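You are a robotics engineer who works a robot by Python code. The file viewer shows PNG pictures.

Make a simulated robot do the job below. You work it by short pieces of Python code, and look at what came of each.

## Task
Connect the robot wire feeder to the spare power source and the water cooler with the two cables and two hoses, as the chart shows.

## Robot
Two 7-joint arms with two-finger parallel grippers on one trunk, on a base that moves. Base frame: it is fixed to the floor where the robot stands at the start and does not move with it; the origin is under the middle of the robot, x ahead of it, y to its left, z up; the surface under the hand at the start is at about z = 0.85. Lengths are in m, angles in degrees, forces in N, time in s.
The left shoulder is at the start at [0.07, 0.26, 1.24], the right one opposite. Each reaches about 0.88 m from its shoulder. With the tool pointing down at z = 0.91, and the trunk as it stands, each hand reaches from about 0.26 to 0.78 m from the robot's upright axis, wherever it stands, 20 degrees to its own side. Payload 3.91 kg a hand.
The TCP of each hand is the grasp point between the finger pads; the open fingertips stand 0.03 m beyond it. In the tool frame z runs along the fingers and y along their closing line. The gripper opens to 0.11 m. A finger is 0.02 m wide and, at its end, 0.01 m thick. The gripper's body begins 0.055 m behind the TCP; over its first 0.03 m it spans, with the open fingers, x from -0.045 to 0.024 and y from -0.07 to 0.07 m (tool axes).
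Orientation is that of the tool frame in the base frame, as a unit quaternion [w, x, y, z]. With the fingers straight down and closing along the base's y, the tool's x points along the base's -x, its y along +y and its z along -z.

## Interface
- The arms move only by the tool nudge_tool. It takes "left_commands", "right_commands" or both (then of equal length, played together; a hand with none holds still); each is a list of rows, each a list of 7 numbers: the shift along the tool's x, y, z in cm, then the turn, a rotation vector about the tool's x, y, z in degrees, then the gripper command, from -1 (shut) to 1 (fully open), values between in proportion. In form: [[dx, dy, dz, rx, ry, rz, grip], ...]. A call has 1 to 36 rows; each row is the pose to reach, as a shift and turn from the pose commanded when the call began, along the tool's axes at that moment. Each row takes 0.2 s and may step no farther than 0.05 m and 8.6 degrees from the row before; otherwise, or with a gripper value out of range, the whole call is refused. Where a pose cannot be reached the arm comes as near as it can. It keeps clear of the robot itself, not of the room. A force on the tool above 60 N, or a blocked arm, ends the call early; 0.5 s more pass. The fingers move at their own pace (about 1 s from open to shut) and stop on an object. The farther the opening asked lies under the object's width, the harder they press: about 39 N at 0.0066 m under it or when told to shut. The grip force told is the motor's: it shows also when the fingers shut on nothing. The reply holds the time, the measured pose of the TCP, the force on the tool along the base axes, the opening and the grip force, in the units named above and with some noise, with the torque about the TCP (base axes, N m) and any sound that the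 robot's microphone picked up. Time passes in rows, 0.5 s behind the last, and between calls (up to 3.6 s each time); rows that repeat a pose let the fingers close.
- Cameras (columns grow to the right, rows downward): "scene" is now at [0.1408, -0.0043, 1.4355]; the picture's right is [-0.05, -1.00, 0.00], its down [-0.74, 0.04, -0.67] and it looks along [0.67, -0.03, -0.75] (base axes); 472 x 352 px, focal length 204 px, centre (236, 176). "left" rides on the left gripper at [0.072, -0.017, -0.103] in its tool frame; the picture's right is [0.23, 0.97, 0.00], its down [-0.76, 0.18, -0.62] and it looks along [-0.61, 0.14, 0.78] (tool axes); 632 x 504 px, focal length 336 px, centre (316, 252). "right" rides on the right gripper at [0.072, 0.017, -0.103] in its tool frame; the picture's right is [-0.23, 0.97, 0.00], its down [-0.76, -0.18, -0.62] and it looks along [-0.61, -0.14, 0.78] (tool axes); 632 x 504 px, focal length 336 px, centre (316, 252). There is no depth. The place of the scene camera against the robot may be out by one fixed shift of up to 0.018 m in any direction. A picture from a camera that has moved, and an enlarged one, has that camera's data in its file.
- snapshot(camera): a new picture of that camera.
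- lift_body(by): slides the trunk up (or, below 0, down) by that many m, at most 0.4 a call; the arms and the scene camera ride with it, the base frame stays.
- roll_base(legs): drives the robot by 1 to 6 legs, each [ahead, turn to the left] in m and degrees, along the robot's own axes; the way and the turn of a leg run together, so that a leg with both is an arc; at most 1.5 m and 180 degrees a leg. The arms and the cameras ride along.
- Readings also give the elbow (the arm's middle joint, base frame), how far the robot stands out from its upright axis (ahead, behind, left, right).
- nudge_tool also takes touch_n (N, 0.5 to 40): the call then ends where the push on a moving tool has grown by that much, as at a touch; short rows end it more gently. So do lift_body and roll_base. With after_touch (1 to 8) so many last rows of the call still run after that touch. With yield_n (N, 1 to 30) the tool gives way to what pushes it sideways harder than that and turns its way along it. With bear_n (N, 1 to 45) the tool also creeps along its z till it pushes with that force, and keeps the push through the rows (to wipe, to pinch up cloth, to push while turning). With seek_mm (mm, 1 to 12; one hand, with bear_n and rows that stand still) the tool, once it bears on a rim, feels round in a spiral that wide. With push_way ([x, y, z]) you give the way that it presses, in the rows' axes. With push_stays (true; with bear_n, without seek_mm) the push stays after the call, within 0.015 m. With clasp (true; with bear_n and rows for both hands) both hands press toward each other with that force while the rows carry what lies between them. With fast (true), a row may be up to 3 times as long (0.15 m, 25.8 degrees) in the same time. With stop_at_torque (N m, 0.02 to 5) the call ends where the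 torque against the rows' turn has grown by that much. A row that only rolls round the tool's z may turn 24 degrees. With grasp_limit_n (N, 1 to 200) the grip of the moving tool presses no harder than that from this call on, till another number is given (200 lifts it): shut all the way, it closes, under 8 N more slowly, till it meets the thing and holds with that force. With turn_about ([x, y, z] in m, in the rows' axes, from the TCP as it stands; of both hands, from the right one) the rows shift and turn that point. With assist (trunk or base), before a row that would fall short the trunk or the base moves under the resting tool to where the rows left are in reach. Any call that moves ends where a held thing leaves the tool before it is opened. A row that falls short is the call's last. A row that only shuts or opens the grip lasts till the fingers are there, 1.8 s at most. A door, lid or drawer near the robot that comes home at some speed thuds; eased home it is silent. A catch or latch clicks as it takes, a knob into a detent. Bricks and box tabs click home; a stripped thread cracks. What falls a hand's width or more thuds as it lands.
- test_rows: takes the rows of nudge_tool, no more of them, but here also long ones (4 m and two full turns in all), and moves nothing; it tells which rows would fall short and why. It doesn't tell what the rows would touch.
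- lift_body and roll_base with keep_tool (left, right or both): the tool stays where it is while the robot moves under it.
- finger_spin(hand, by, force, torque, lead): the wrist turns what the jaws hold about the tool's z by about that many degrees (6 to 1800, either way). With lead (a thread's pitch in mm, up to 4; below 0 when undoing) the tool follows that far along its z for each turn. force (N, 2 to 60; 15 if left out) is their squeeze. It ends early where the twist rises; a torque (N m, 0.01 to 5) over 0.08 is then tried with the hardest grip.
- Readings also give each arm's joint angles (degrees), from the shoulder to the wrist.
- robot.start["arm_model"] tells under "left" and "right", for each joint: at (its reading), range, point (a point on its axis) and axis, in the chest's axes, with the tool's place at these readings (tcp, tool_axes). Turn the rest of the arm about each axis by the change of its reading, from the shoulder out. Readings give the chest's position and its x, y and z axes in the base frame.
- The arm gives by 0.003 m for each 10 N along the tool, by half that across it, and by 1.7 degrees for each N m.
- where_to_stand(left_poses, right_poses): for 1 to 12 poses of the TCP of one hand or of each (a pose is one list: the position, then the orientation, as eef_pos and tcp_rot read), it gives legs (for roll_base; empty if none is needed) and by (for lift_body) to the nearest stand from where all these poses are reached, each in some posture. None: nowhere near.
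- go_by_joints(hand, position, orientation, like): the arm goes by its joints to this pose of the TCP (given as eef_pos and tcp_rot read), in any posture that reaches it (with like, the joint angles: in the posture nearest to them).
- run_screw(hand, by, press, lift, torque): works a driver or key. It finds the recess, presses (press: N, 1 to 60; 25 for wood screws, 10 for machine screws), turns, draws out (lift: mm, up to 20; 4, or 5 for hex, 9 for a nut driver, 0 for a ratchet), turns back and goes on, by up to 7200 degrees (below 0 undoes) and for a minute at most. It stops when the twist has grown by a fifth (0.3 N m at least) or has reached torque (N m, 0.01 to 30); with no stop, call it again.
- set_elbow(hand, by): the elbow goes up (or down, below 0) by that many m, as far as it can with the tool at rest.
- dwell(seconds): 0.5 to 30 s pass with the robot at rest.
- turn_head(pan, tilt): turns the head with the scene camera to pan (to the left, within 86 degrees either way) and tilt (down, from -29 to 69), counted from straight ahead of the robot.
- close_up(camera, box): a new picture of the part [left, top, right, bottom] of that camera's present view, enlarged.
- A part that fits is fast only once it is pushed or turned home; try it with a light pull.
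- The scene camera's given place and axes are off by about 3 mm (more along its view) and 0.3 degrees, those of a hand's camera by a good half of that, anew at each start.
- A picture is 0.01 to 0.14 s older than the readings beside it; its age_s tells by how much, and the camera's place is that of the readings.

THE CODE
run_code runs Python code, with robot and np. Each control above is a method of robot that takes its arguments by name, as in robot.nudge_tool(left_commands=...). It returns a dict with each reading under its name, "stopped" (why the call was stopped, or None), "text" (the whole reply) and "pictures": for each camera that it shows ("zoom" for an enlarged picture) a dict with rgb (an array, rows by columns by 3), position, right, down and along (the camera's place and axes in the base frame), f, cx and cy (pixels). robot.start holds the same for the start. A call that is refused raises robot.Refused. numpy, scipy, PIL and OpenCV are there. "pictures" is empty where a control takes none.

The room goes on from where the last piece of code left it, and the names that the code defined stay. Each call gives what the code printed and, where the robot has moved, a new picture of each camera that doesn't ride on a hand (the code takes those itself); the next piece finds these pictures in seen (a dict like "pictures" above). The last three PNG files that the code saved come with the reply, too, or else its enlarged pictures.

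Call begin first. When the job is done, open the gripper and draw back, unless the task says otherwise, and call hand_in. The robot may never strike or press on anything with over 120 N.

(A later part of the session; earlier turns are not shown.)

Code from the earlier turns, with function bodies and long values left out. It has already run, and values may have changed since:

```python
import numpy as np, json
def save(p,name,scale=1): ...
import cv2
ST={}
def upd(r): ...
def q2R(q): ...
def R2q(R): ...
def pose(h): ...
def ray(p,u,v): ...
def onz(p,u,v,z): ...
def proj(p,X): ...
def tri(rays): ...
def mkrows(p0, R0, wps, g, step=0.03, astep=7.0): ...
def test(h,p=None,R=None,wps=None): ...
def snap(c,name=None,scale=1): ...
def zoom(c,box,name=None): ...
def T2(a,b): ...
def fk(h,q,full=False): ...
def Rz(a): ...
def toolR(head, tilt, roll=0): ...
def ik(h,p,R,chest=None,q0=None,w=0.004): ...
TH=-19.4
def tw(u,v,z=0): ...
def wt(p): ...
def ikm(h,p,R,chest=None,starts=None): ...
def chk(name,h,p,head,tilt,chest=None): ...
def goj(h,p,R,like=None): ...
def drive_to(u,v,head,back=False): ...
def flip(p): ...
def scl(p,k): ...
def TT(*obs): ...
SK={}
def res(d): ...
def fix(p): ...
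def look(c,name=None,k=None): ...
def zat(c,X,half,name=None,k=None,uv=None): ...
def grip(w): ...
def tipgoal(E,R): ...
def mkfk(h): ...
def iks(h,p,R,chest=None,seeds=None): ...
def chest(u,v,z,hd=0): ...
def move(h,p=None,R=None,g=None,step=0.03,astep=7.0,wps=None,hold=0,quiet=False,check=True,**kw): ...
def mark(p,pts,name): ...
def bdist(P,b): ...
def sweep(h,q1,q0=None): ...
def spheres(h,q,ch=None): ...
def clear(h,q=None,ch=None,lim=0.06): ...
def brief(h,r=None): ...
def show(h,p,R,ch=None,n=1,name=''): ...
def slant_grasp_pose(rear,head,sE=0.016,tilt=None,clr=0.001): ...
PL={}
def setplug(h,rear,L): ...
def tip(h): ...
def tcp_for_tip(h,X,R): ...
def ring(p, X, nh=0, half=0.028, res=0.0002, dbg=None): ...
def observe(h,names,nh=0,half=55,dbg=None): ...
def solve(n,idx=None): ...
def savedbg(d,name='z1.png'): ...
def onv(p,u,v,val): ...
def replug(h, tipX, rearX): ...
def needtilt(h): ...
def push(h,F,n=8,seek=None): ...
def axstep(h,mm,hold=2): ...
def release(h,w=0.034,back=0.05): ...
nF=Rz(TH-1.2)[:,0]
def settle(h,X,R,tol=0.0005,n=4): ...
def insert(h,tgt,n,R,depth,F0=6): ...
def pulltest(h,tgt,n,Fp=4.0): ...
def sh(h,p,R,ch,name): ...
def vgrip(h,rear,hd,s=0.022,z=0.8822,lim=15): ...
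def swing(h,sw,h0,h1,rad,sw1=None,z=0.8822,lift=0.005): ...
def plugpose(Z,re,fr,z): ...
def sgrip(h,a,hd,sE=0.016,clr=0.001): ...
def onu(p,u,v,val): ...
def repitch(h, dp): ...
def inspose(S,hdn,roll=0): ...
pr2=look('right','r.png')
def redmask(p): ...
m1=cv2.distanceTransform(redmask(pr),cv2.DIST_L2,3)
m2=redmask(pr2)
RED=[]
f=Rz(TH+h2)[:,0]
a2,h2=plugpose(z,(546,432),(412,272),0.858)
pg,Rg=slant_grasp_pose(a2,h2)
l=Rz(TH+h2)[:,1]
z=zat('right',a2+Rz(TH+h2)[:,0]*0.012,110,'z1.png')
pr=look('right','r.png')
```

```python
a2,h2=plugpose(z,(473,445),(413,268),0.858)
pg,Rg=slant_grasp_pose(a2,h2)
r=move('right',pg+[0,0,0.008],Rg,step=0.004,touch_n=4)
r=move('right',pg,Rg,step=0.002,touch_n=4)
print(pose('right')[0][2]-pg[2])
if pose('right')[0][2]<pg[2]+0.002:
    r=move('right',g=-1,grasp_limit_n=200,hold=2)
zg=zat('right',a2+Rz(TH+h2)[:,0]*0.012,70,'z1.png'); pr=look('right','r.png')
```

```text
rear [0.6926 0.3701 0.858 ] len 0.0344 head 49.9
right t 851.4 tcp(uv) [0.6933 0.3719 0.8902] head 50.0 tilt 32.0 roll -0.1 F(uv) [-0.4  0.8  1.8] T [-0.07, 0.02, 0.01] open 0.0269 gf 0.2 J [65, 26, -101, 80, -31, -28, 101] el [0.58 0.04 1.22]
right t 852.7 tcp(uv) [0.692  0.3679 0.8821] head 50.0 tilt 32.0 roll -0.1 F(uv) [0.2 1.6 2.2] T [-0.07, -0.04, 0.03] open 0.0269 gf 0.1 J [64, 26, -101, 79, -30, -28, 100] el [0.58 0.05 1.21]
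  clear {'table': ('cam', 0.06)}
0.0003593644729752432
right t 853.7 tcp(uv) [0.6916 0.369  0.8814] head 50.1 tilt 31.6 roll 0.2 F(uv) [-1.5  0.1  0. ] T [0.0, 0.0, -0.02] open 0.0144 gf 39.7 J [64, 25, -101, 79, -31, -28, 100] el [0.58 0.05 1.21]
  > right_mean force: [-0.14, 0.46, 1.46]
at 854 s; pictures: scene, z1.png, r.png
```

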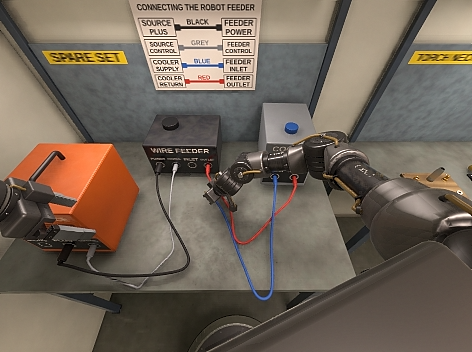

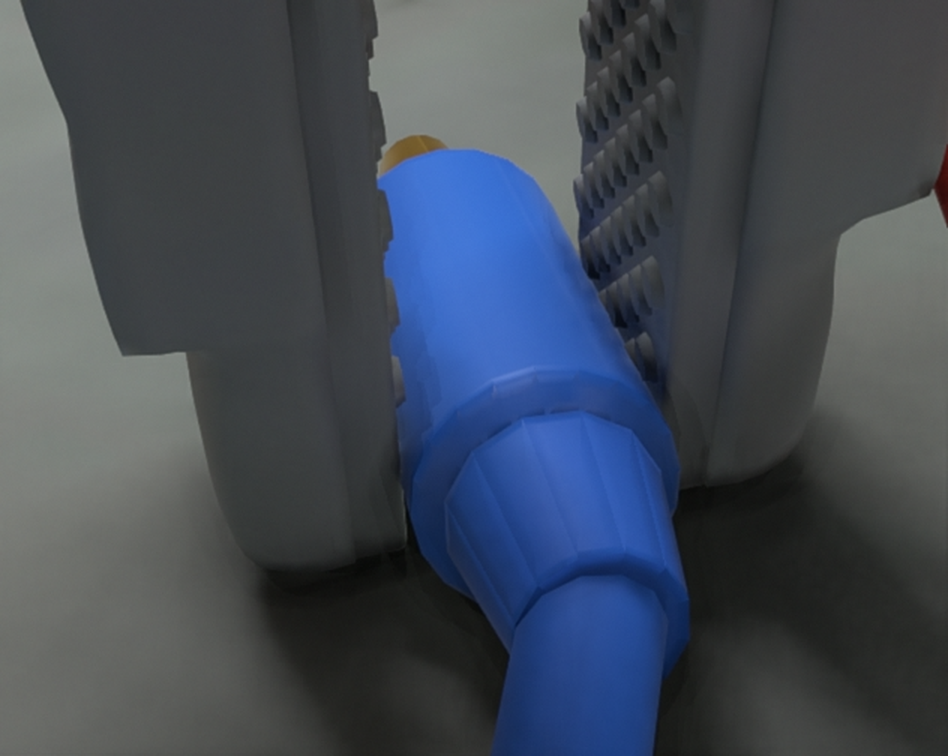

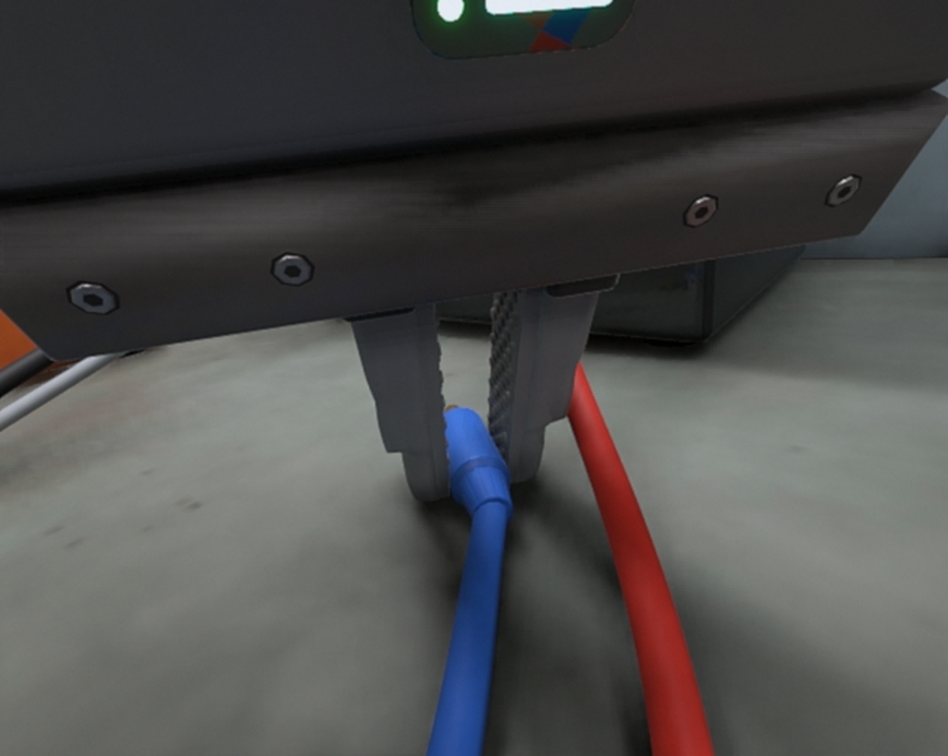

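```python
rear=onz(zg,543,484,0.858); print(wt(rear))
setplug('right',rear,0.050); print(PL['right'],needtilt('right'))
print(wt(SK['INLET']),wt(SK['OUTLET']),wt(nF))
tgt=tw(0.8255,0.462,0.9158)
Ri=toolR(TH-1.2,needtilt('right'),15)
p,R=pose('right'); l=Rz(TH+h2)[:,1]
wps=[(p+l*0.015+[0,0,0.008],R),(p+l*0.05+[0,0,0.02],R),(tw(0.69,0.44,0.93),toolR(TH+30,32,6)),(tcp_for_tip('right',tgt-nF*0.03,Ri),Ri)]
r=move('right',wps=wps,step=0.01,astep=5)
ps=look('scene','s.png')
for pp,hh,tt in [((0.68,0.64,1.13),-45,20),((0.70,0.62,1.10),-40,20),((0.66,0.62,1.12),-35,25),((0.72,0.66,1.14),-55,20)]:
    show('left',tw(*pp),toolR(TH+hh,tt),name=str(pp))
```

```text
[0.6925 0.3673 0.858 ]
{'rear': array([0.0128, 0.    , 0.0196]), 'ax': array([-0.8517,  0.    ,  0.524 ]), 'tip': array([-0.0298,  0.    ,  0.0458])} 31.598461937638515
[0.8246 0.4634 0.9137] [0.8237 0.3921 0.9131] [ 0.9998 -0.0209 -0.    ]
right t 858.2 tcp(uv) [0.7466 0.4566 0.9387] head -1.1 tilt 33.1 roll 15.2 F(uv) [ 0.8  0.6 -0.4] T [-0.01, 0.01, 0.01] open 0.0144 gf 38.9 J [63, 8, -81, 59, -44, -47, 142] el [0.56 0.16 1.2 ]
(0.68, 0.64, 1.13) left m23 [  97.   11. -110.   52.  -60.   24.   72.] el [0.37 0.71 1.41] {'source': ('bodyL', 0.06)}
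(0.7, 0.62, 1.1) left m18 [  95.    6. -112.   47.  -56.   24.   78.] el [0.39 0.69 1.39] {'source': ('bodyL', 0.03)}
(0.66, 0.62, 1.12) left m31 [  96.   19. -106.   72.  -53.   11.   91.] el [0.35 0.76 1.4 ] {'source': ('bodyL', 0.047)}
(0.72, 0.66, 1.14) left m7 [ 76.  -5.  20.  21. -44. -91. -33.] el [0.4  0.65 1.3 ] {'handle': ('cam', 0.057)}
at 859 s; pictures: scene, s.png
```

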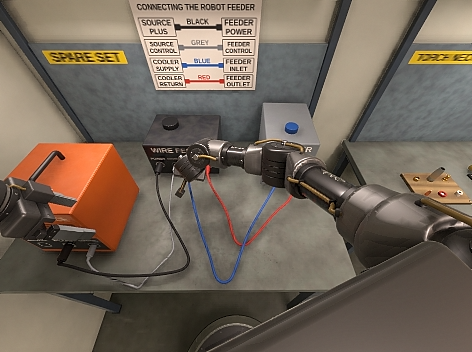

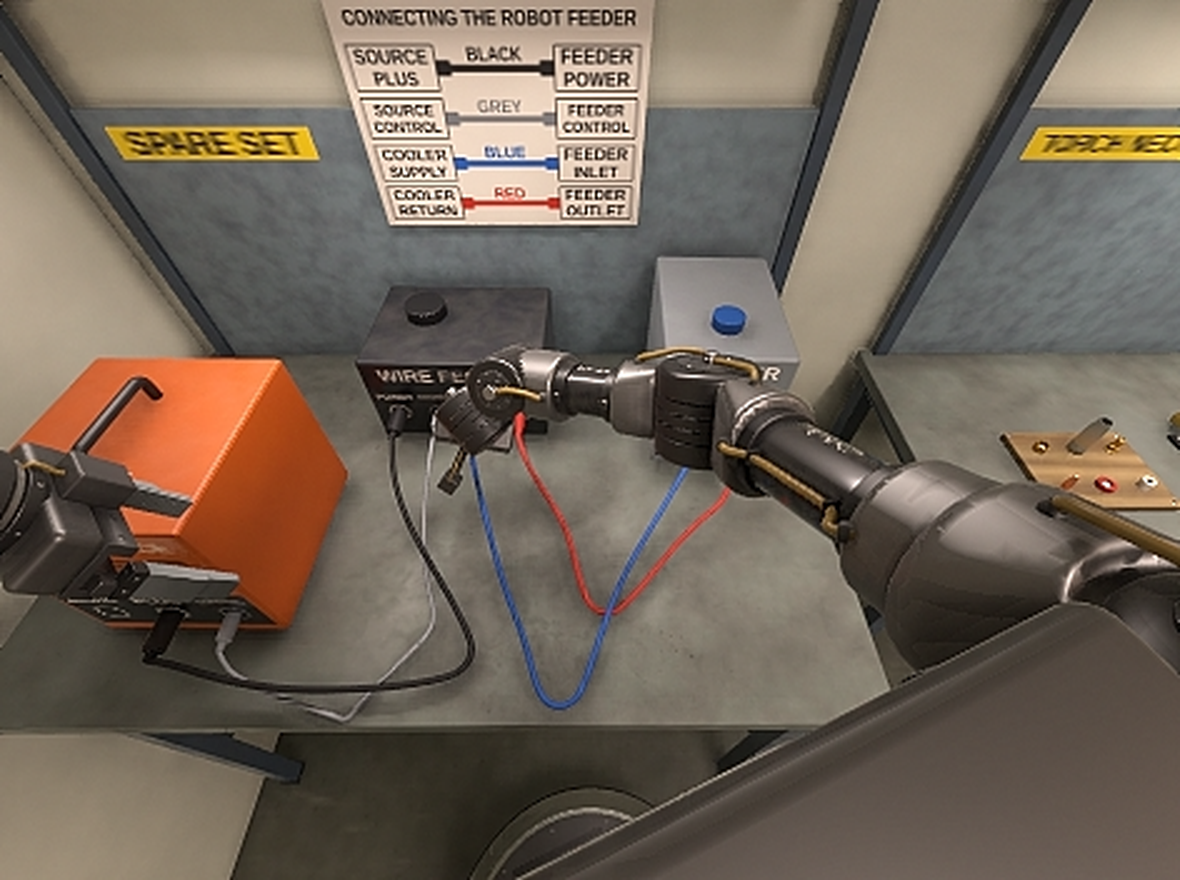

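```python
r=move('left',wps=[(tw(0.56,0.63,1.18),toolR(TH-45,22)),(tw(0.68,0.645,1.135),toolR(TH-45,20))],step=0.02,touch_n=6)
r=move('right',tcp_for_tip('right',tgt-nF*0.012,Ri),Ri,step=0.005,touch_n=4)
z=zat('left',tgt-nF*0.02,40,'z1.png'); zl=zat('right',tgt,50,'z2.png')
print(np.round(wt(tip('right')-tgt)*1000,1),proj(z,tip('right')), proj(z,tgt), proj(zl,tgt))
```

```text
left t 869.5 tcp(uv) [0.6585 0.643  1.1426] head -45.6 tilt 20.7 roll 0.2 F(uv) [ 2.2 -1.7  1.1] T [-0.08, -0.07, -0.23] open 0.0998 gf 0.0 J [104, 16, -120, 67, -48, 26, 84] el [0.35 0.74 1.45]
  STOPPED: stopped in row 15 (left hand): the force on the tool changed by as much as was asked; the commanded pose now lies on the row's line, as far along as the tool got
right t 871.0 tcp(uv) [0.7649 0.4567 0.9383] head -1.2 tilt 32.4 roll 15.2 F(uv) [-0.2 -1.2 -0.8] T [-0.01, 0.01, 0.04] open 0.0144 gf 39.0 J [64, 7, -80, 53, -43, -43, 139] el [0.56 0.17 1.21]
  clear {'feeder': ('block', 0.042)}
[-11.2  -0.2  -0.2] [429.134  325.1588] [367.2019 265.1803] [475.0956 381.3346]
at 871 s; pictures: scene, z1.png, z2.png
```

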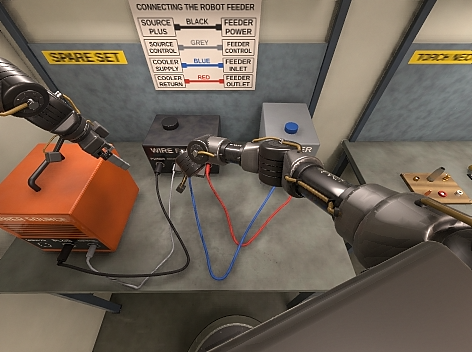

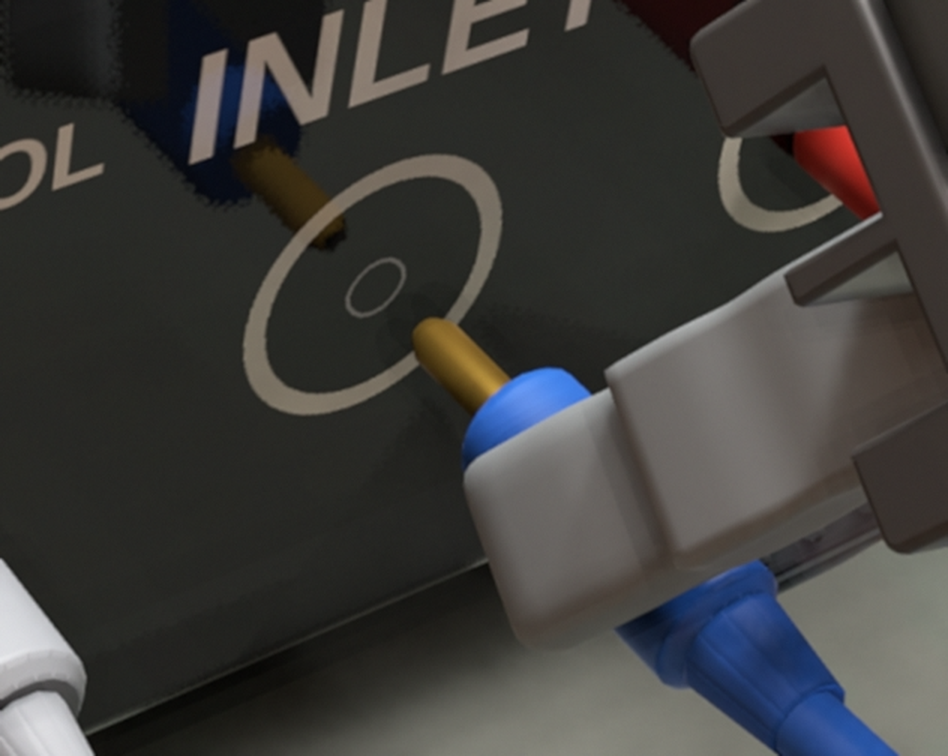

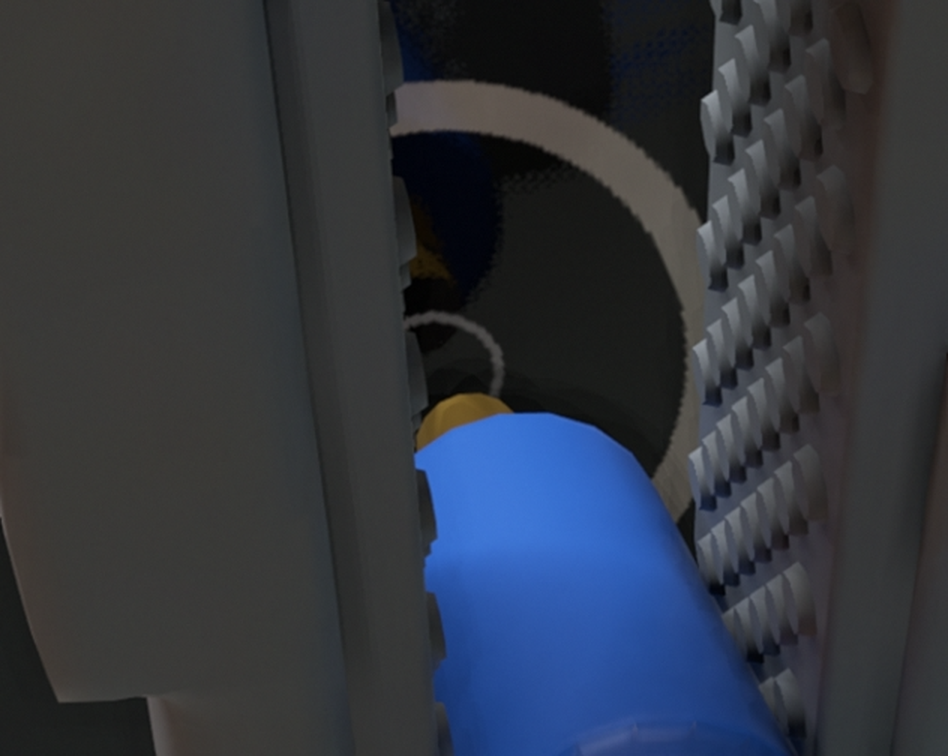

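```python
pl=look('left','l.png')
p,R=pose('left')
r=move('left',p+tw(0.0,-0.015,0.02),R,step=0.008,hold=3)
pl2=look('left','l2.png')
```

```text
left t 872.9 tcp(uv) [0.6568 0.6283 1.163 ] head -45.0 tilt 20.1 roll 0.3 F(uv) [ 0.3 -0.1  0.2] T [-0.01, -0.01, 0.01] open 0.0996 gf 0.0 J [106, 14, -119, 68, -50, 26, 86] el [0.35 0.73 1.46]
  > left_mean force: [-0.2, -0.18, -0.11]
at 873 s; pictures: scene, l.png, l2.png
```

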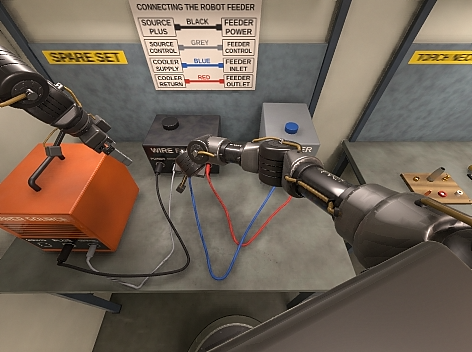

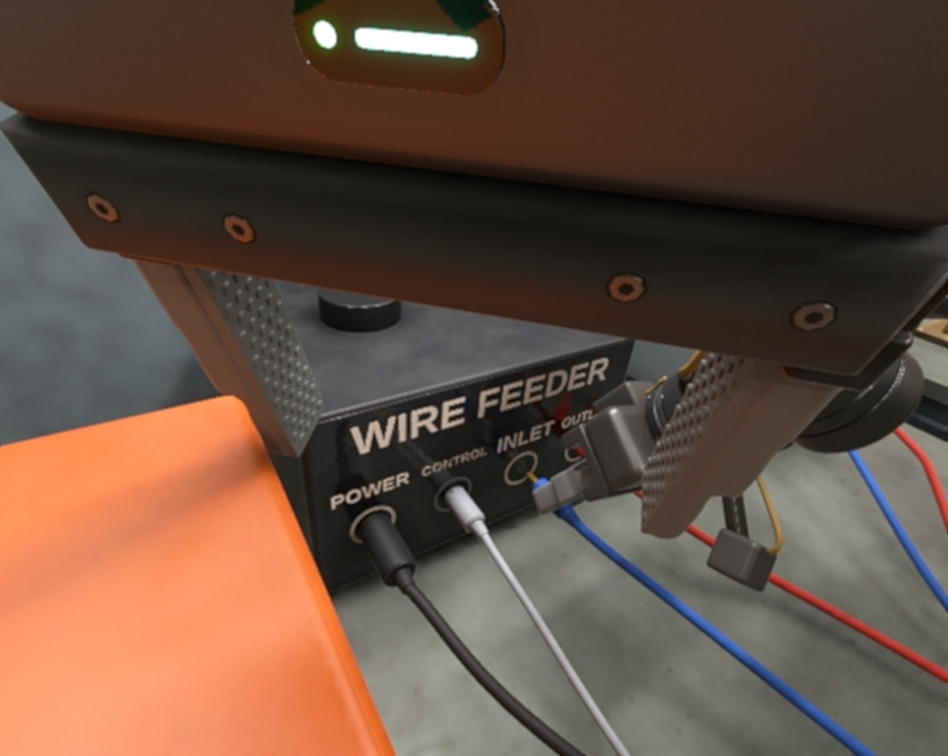

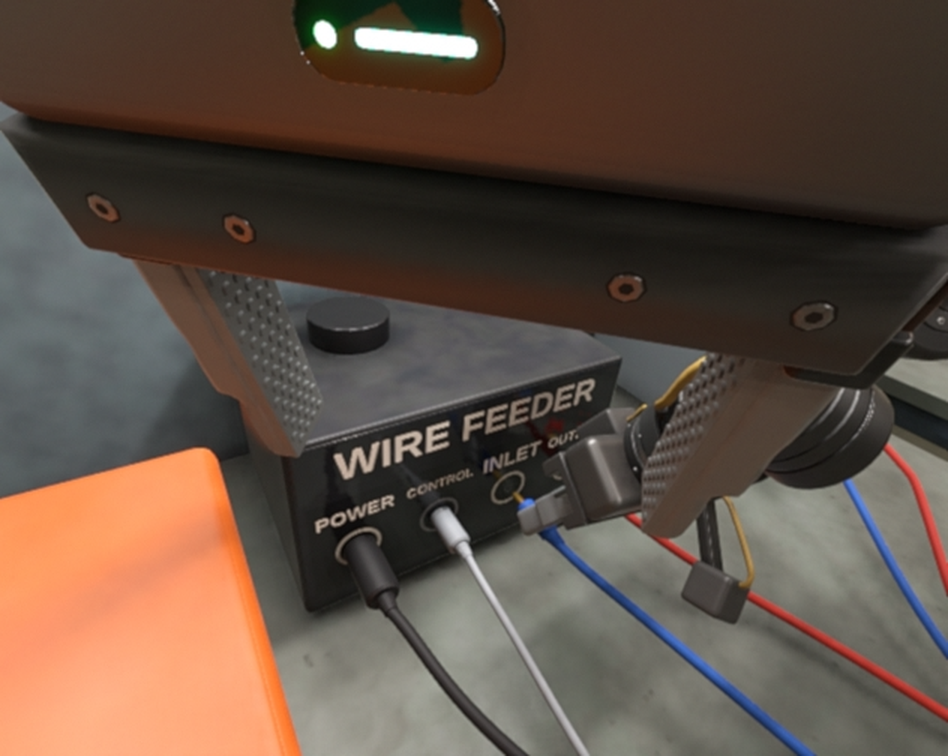

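```python
e=tip('right')-tgt; print(np.round(wt(e)*1000,1))
tgt=tgt+tw(-0.001,0.0002,-0.0006)
settle('right',tgt-nF*0.004,Ri,n=4)
z0=zat('left',tgt-nF*0.008,18,'z2.png')
r=insert('right',tgt,nF,Ri,0.016)
z=zat('left',tgt-nF*0.008,18,'z1.png')
```

```text
[-11.5   0.2  -0.2]
settled 2 [-0.3  0.1  0.3]
right t 879.2 tcp(uv) [0.7806 0.4573 0.9378] head -0.8 tilt 33.0 roll 15.2 F(uv) [-0.4 -0.7 -0.5] T [-0.01, 0.0, 0.03] open 0.0144 gf 39.0 J [64, 6, -80, 49, -41, -41, 136] el [0.56 0.17 1.21]
  STOPPED: stopped in row 13 (right hand): the force on the tool changed by as much as was asked; the commanded pose now lies on the row's line, as far along as the tool got
  clear {'feeder': ('block', 0.029)}
tip-tgt [5.7 0.4 0.4]
at 879 s; pictures: scene, z2.png, z1.png
```

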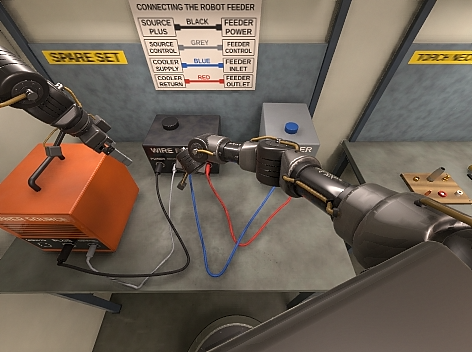

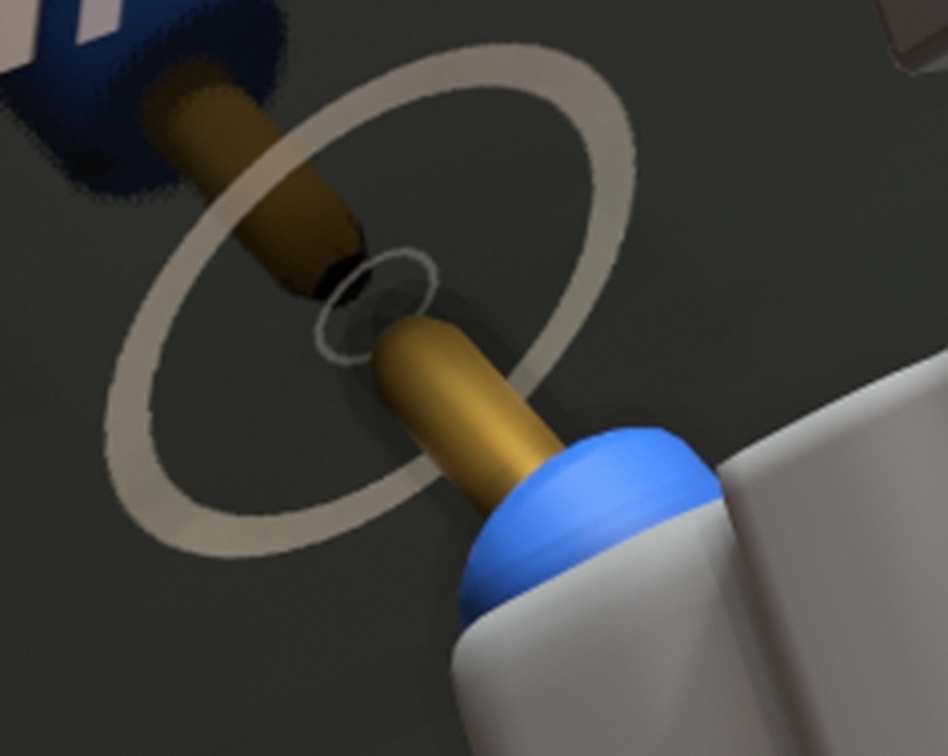

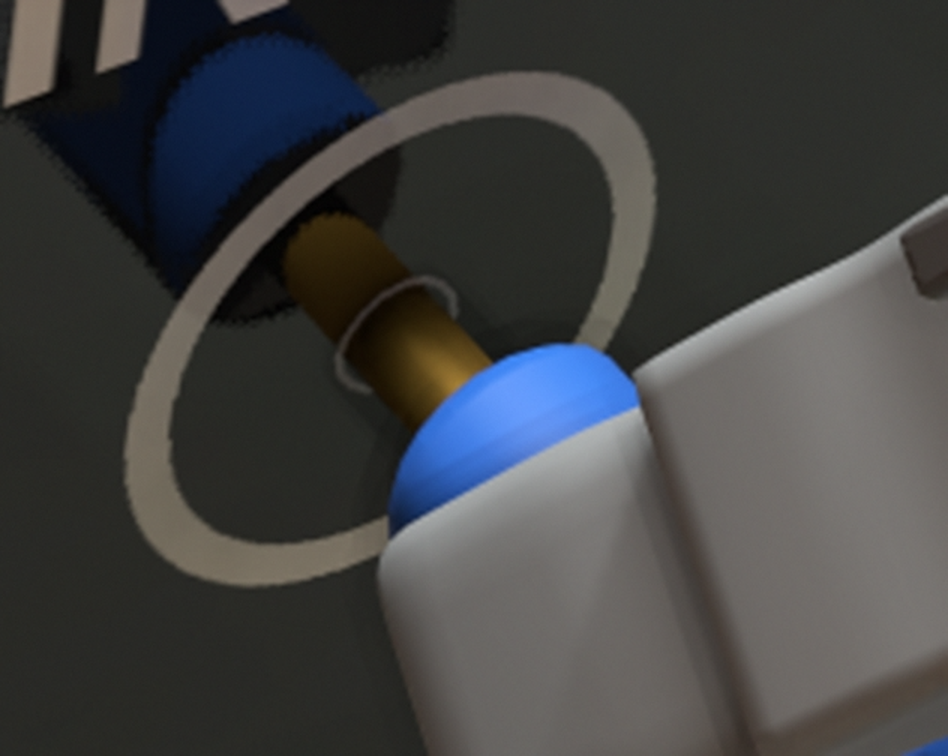

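```python
r=push('right',22,n=10); print(np.round(wt(tip('right')-tgt)*1000,1))
z=zat('left',tgt-nF*0.008,22,'z1.png')
```

```text
right t 881.4 tcp(uv) [0.7896 0.456  0.9385] head -1.0 tilt 32.0 roll 14.7 F(uv) [-22.   -4.4  -1.6] T [0.05, 0.41, -0.15] open 0.0144 gf 38.6 J [65, 4, -80, 43, -40, -37, 132] el [0.56 0.19 1.22]
  > right_mean force: [-13.34, 1.36, -0.41]
  > heard: snap
  clear {'feeder': ('block', 0.017)}
[14.3 -1.1  0.3]
at 881 s; pictures: scene, z1.png
```

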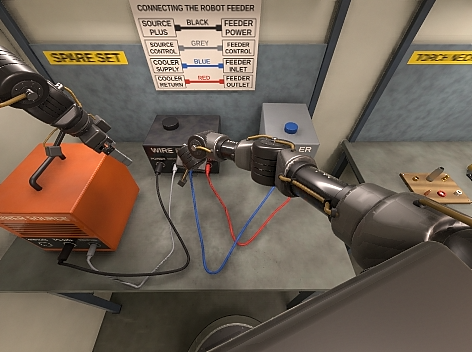

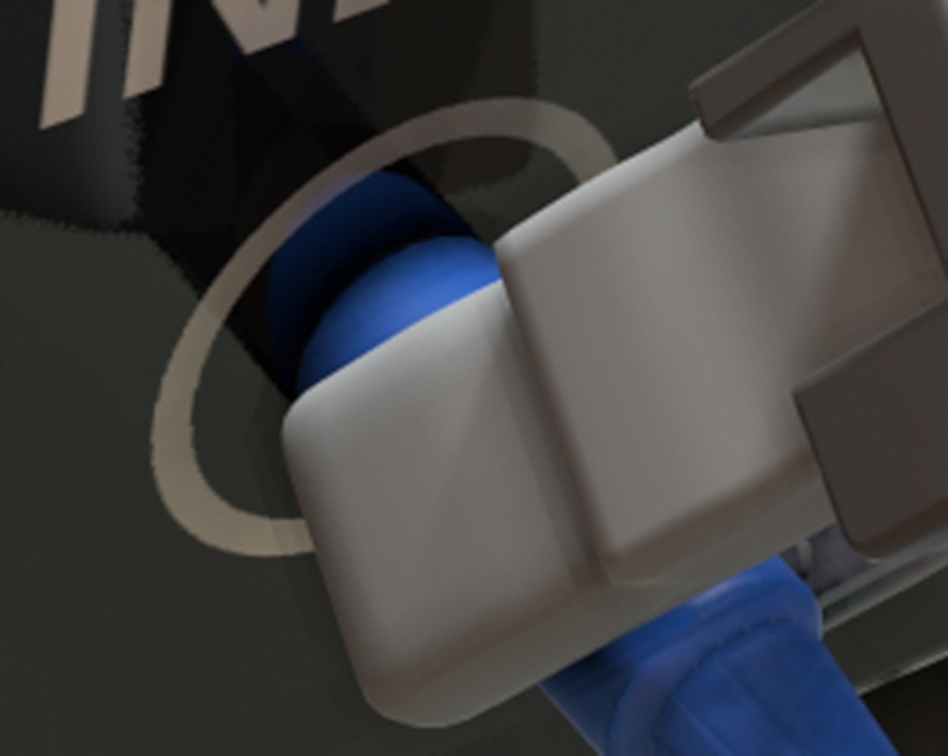

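```python
ok=pulltest('right',tgt,nF,4.0); print(ok)
if ok:
    r=release('right',w=0.030,back=0.06)
z=zat('left',tgt-nF*0.02,45,'z1.png')
```

```text
pull -15.1 F [-15.2  -3.5  -1.1] depth 14.3 []
  pull -7.6 F [-7.7 -3.8 -0.7] depth 14.4 []
  pull 0.9 F [ 0.9 -0.2 -0.3] depth 13.8 []
  pull 3.6 F [ 3.6 -1.   0.6] depth 13.8 []
  pull 5.6 F [ 5.5 -0.7  0.4] depth 13.8 []
  relaxed 1.0
True
right t 886.7 tcp(uv) [0.7886 0.4574 0.9379] head -1.1 tilt 32.9 roll 15.0 F(uv) [0.1 0.3 0.1] T [0.02, 0.02, 0.02] open 0.0302 gf 0.0 J [65, 5, -80, 45, -40, -39, 133] el [0.55 0.18 1.22]
  > right_mean force: [-0.46, -0.48, -0.13]
  clear {'feeder': ('block', 0.019)}
right t 889.6 tcp(uv) [0.7576 0.4437 0.9883] head -1.1 tilt 32.9 roll 15.0 F(uv) [-0.4 -0.7  0.4] T [0.0, -0.01, -0.03] open 0.0302 gf 0.0 J [65, 11, -74, 64, -54, -49, 145] el [0.57 0.14 1.22]
  clear {'feeder': ('block', 0.056)}
at 890 s; pictures: scene, z1.png
```

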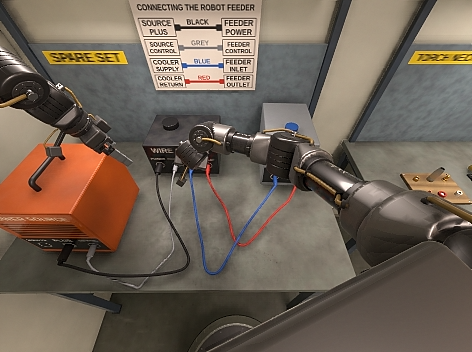

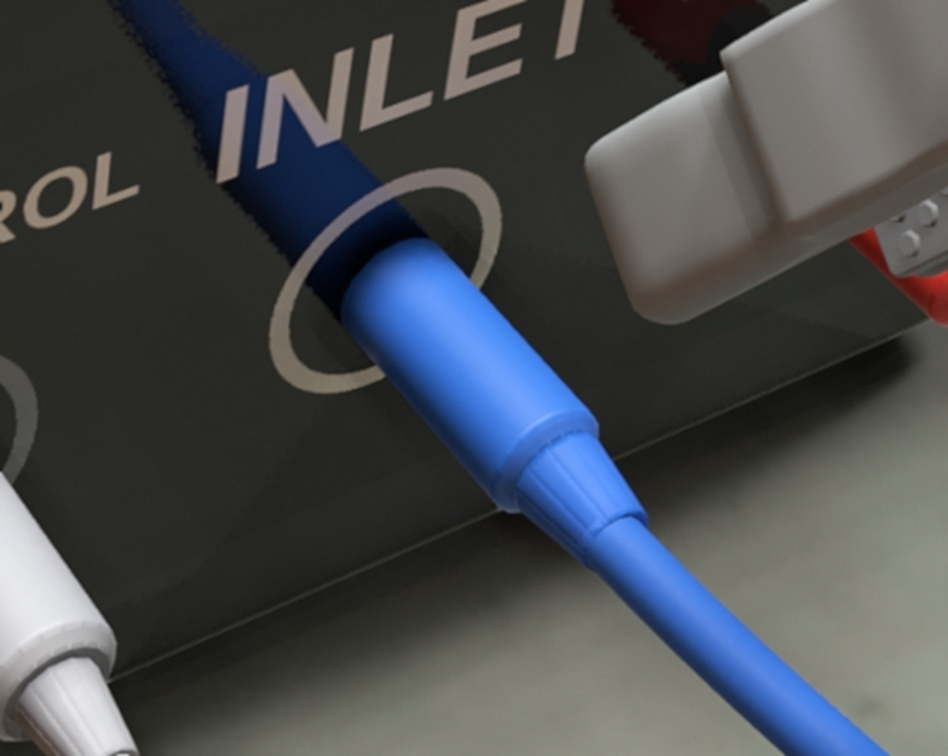

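```python
r=move('left',wps=[(tw(0.62,0.61,1.20),toolR(TH-45,22)),(tw(0.42,0.62,1.23),toolR(TH-45,25))],step=0.025)
r=move('right',wps=[(tw(0.70,0.40,1.05),toolR(TH+8,32,12)),(tw(0.56,0.18,1.15),toolR(TH+35,33,5)),(tw(0.47,0.02,1.18),toolR(TH+48,35))],step=0.025)
r=move('right',g=1,hold=4,quiet=True); r=move('left',g=1,hold=2,quiet=True)
z1=zat('scene',tw(0.81,0.50,0.92),42,'z1.png'); z2=zat('scene',tw(0.745,0.07,0.92),32,'z2.png'); z3=zat('scene',tw(0.46,0.79,0.91),50,'z3.png')
```

```text
left t 892.6 tcp(uv) [0.4213 0.6193 1.2299] head -45.2 tilt 24.9 roll 0.0 F(uv) [ 0.9 -0.6 -1.1] T [0.01, 0.02, -0.01] open 0.0996 gf 0.1 J [120, 47, -109, 130, -56, 10, 110] el [0.18 0.87 1.5 ]
Traceback (most recent call last):
  File "code193", line 2, in <module>
    r=move('right',wps=[(tw(0.70,0.40,1.05),toolR(TH+8,32,12)),(tw(0.56,0.18,1.15),toolR(TH+35,33,5)),(tw(0.47,0.02,1.18),toolR(TH+48,35))],step=0.025)
  File "code25", line 15, in move
    if 'every row is in reach' not in t: raise Exception(t)
                                         ^^^^^^^^^^^^^^^^^^
Exception: right hand would fall short: row 10, 11, 12, 13, 14, 15, 16, 17, 18, 19, 20, 21, 22, 23, 24 (row 10: the arm would meet the robot's body; short by 0.023 m and 2.0 degrees; the last pose is in reach with the trunk moved by -0.25 m; with assist the robot looks for a place from which the rows are in reach)
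at 893 s; pictures: scene
```

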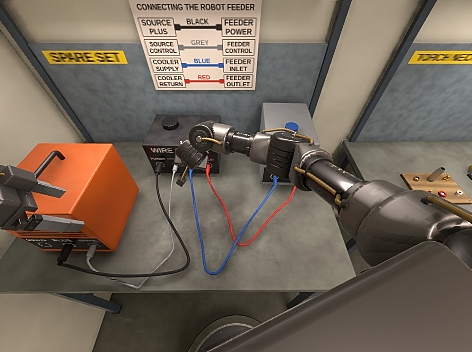

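```python
r=move('right',wps=[(tw(0.71,0.41,1.04),toolR(TH+15,32,10)),(tw(0.66,0.34,1.10),toolR(TH+45,35,0)),(tw(0.60,0.24,1.18),toolR(TH+55,38))],step=0.025)
try:
    r=move('right',tw(0.60,-0.02,1.22),toolR(TH+50,38),step=0.025)
except Exception as e: print(e)
r=move('right',g=1,hold=4,quiet=True); r=move('left',g=1,hold=2,quiet=True)
z1=zat('scene',tw(0.81,0.50,0.92),42,'z1.png'); z2=zat('scene',tw(0.745,0.07,0.92),32,'z2.png'); z3=zat('scene',tw(0.46,0.79,0.91),50,'z3.png')
```

```text
right t 896.1 tcp(uv) [0.597  0.2412 1.1793] head 54.9 tilt 38.4 roll 0.1 F(uv) [ 0.5 -0.5  0.6] T [-0.02, 0.02, -0.01] open 0.0302 gf 0.0 J [89, 53, -81, 139, -71, -24, 138] el [ 0.57 -0.12  1.37]
right t 899.0 tcp(uv) [ 0.5998 -0.0194  1.2217] head 50.1 tilt 37.9 roll -0.3 F(uv) [-0.2 -0.7 -0.5] T [0.0, 0.02, -0.02] open 0.0302 gf 0.0 J [91, 100, -74, 134, -64, 6, 100] el [ 0.34 -0.31  1.37]
at 902 s; pictures: scene, z1.png, z2.png, z3.png
```

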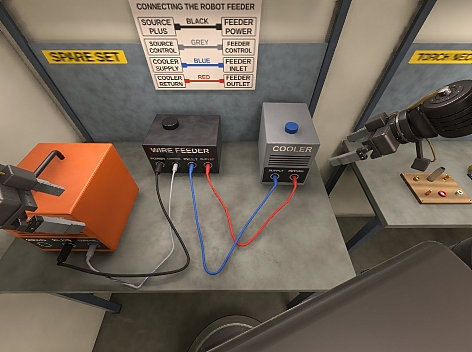

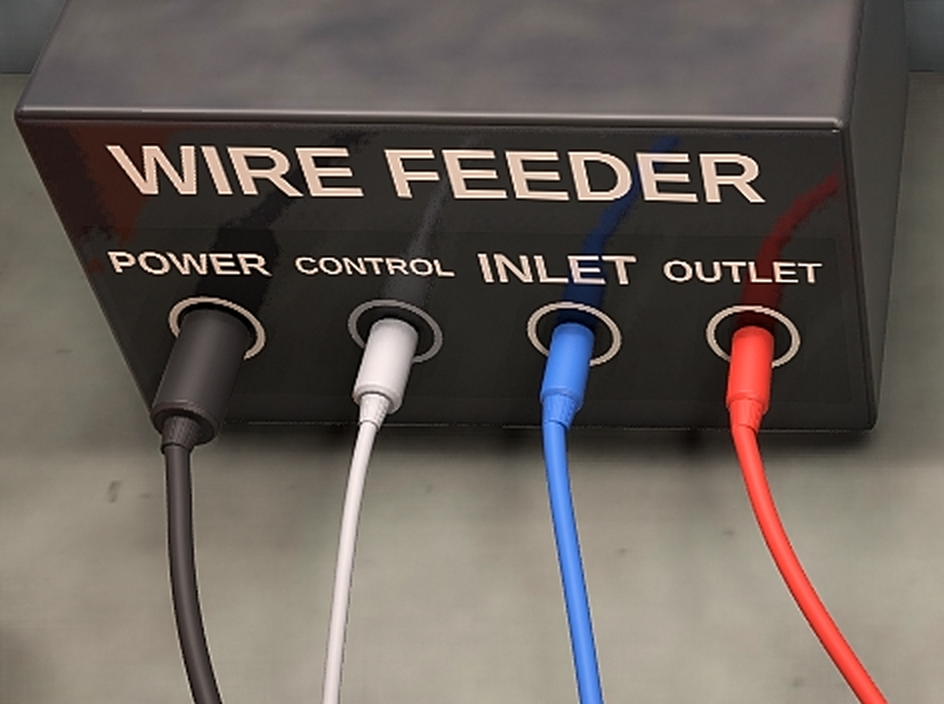

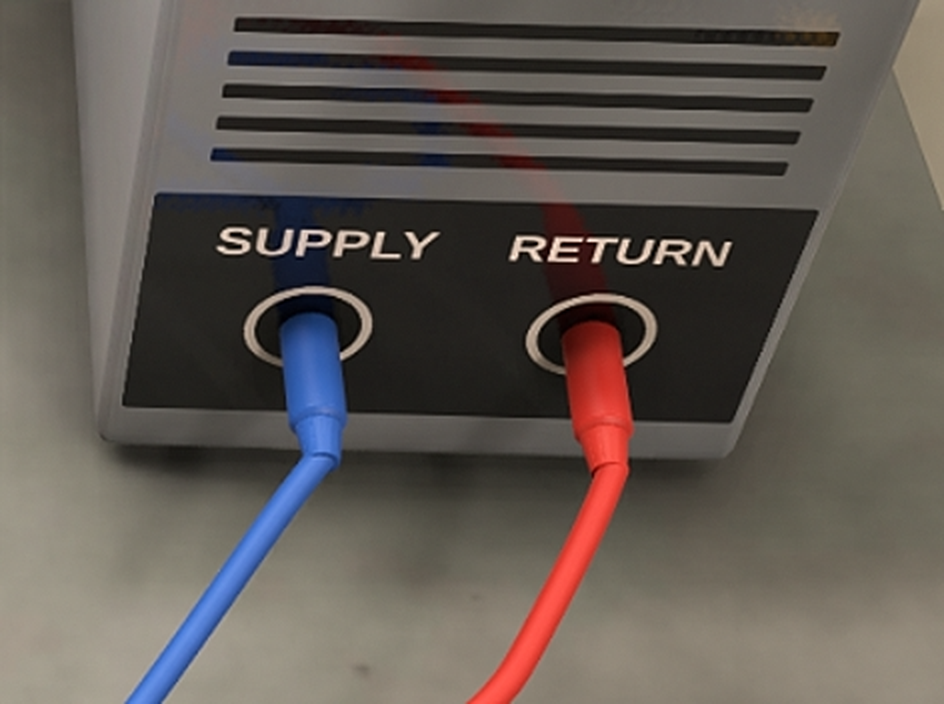

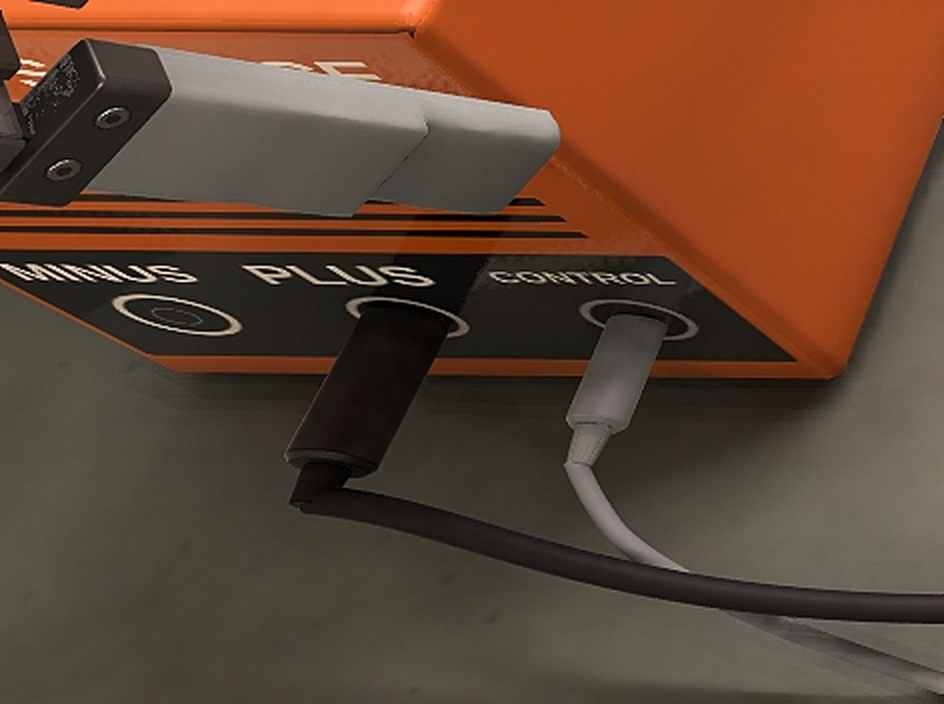

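```python
r=upd(robot.dwell(seconds=4)); print([l for l in r['text'].split('\n') if 'heard' in l], ST['left_opening'], ST['right_opening'], ST['left_wrist_force'], ST['right_wrist_force'])
upd(robot.turn_head(pan=-18,tilt=35))
ps=look('scene','s.png'); z=zat('scene',tw(1.05,0.47,1.36),75,'z1.png')
upd(robot.turn_head(pan=-18,tilt=50)); ps=look('scene','s2.png')
```

```text
[] 0.11 0.1102 [1.0, 0.0, 0.0] [0.3, 0.6, -0.1]
at 908 s; pictures: scene, s.png, z1.png, s2.png
```

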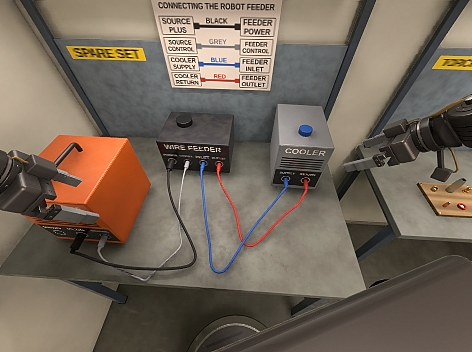

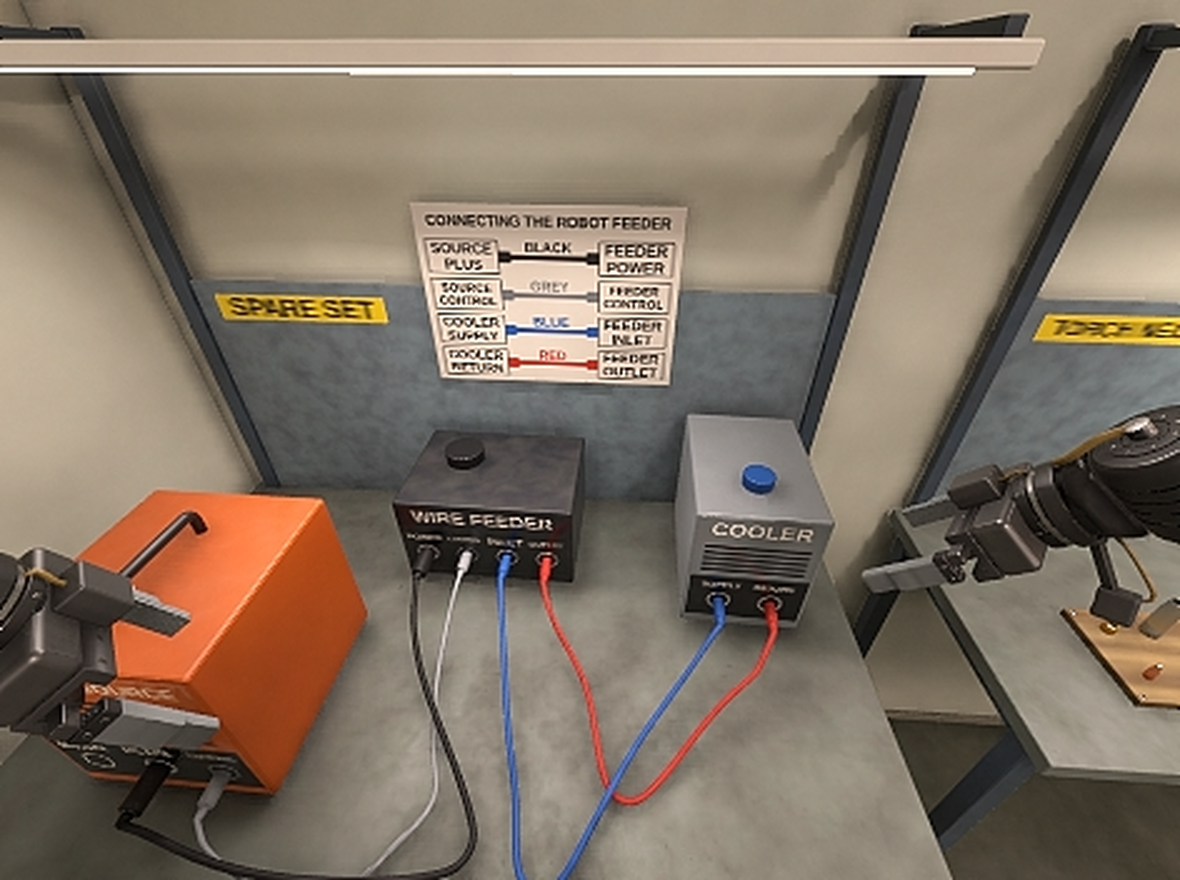

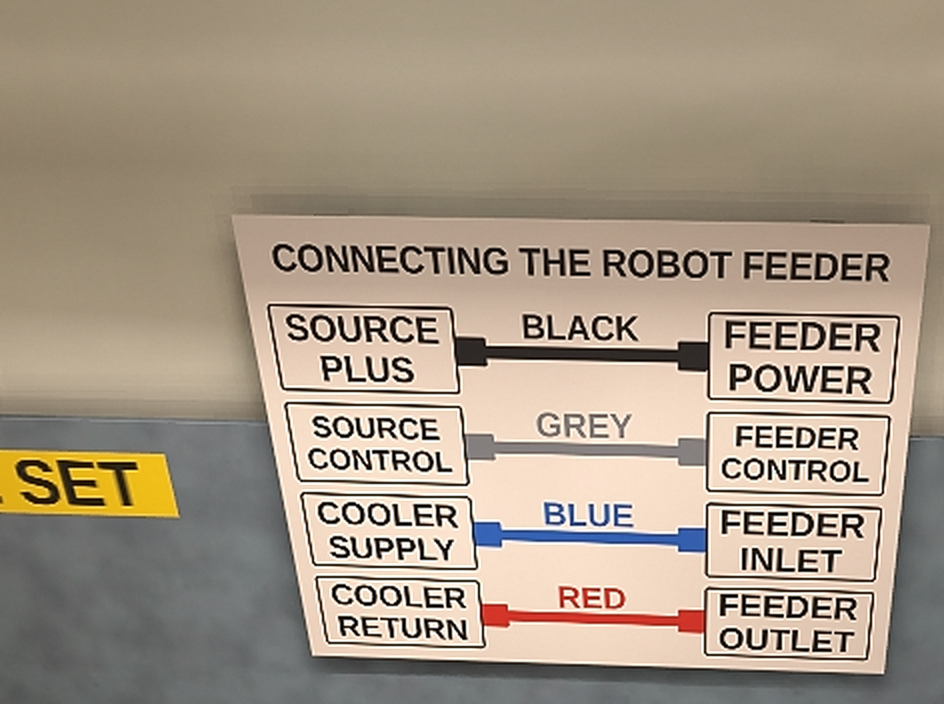

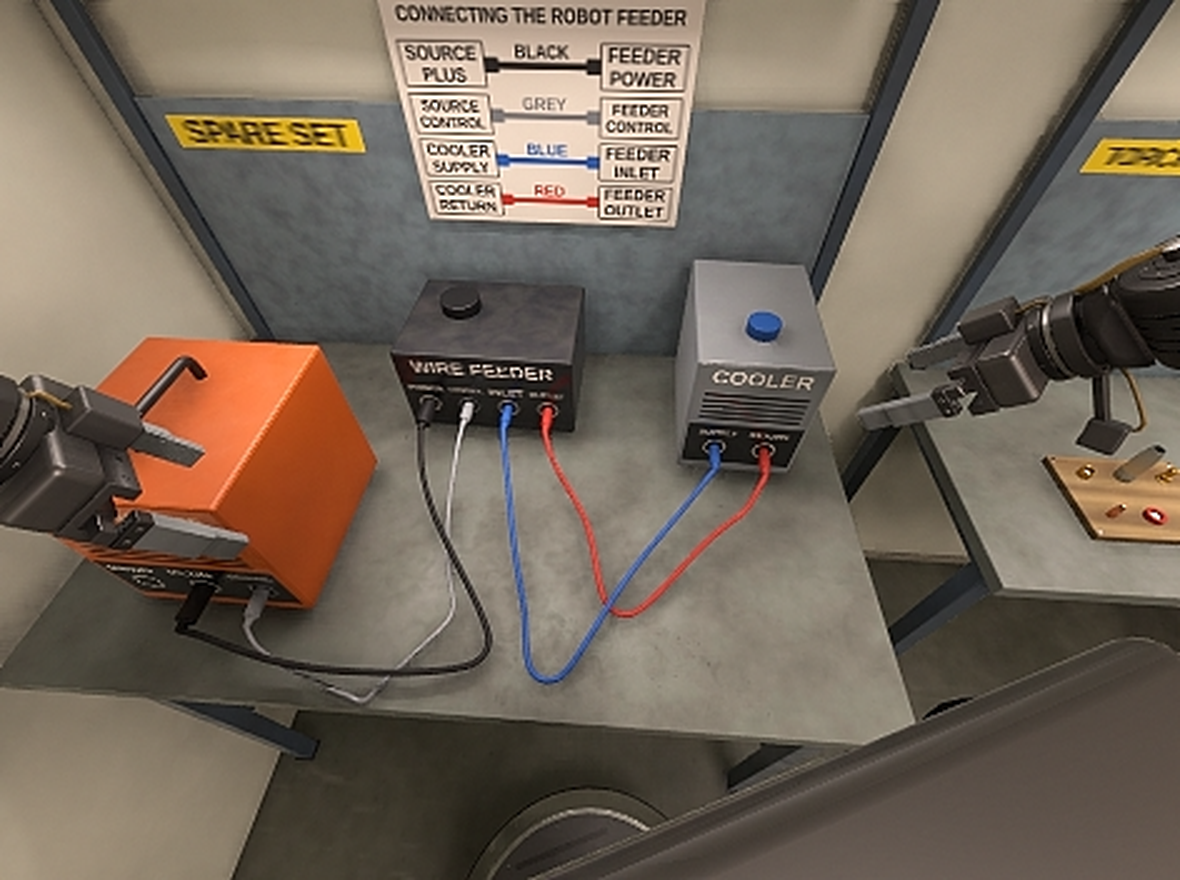

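Request:
hand_in()

```text
Handed in.
```

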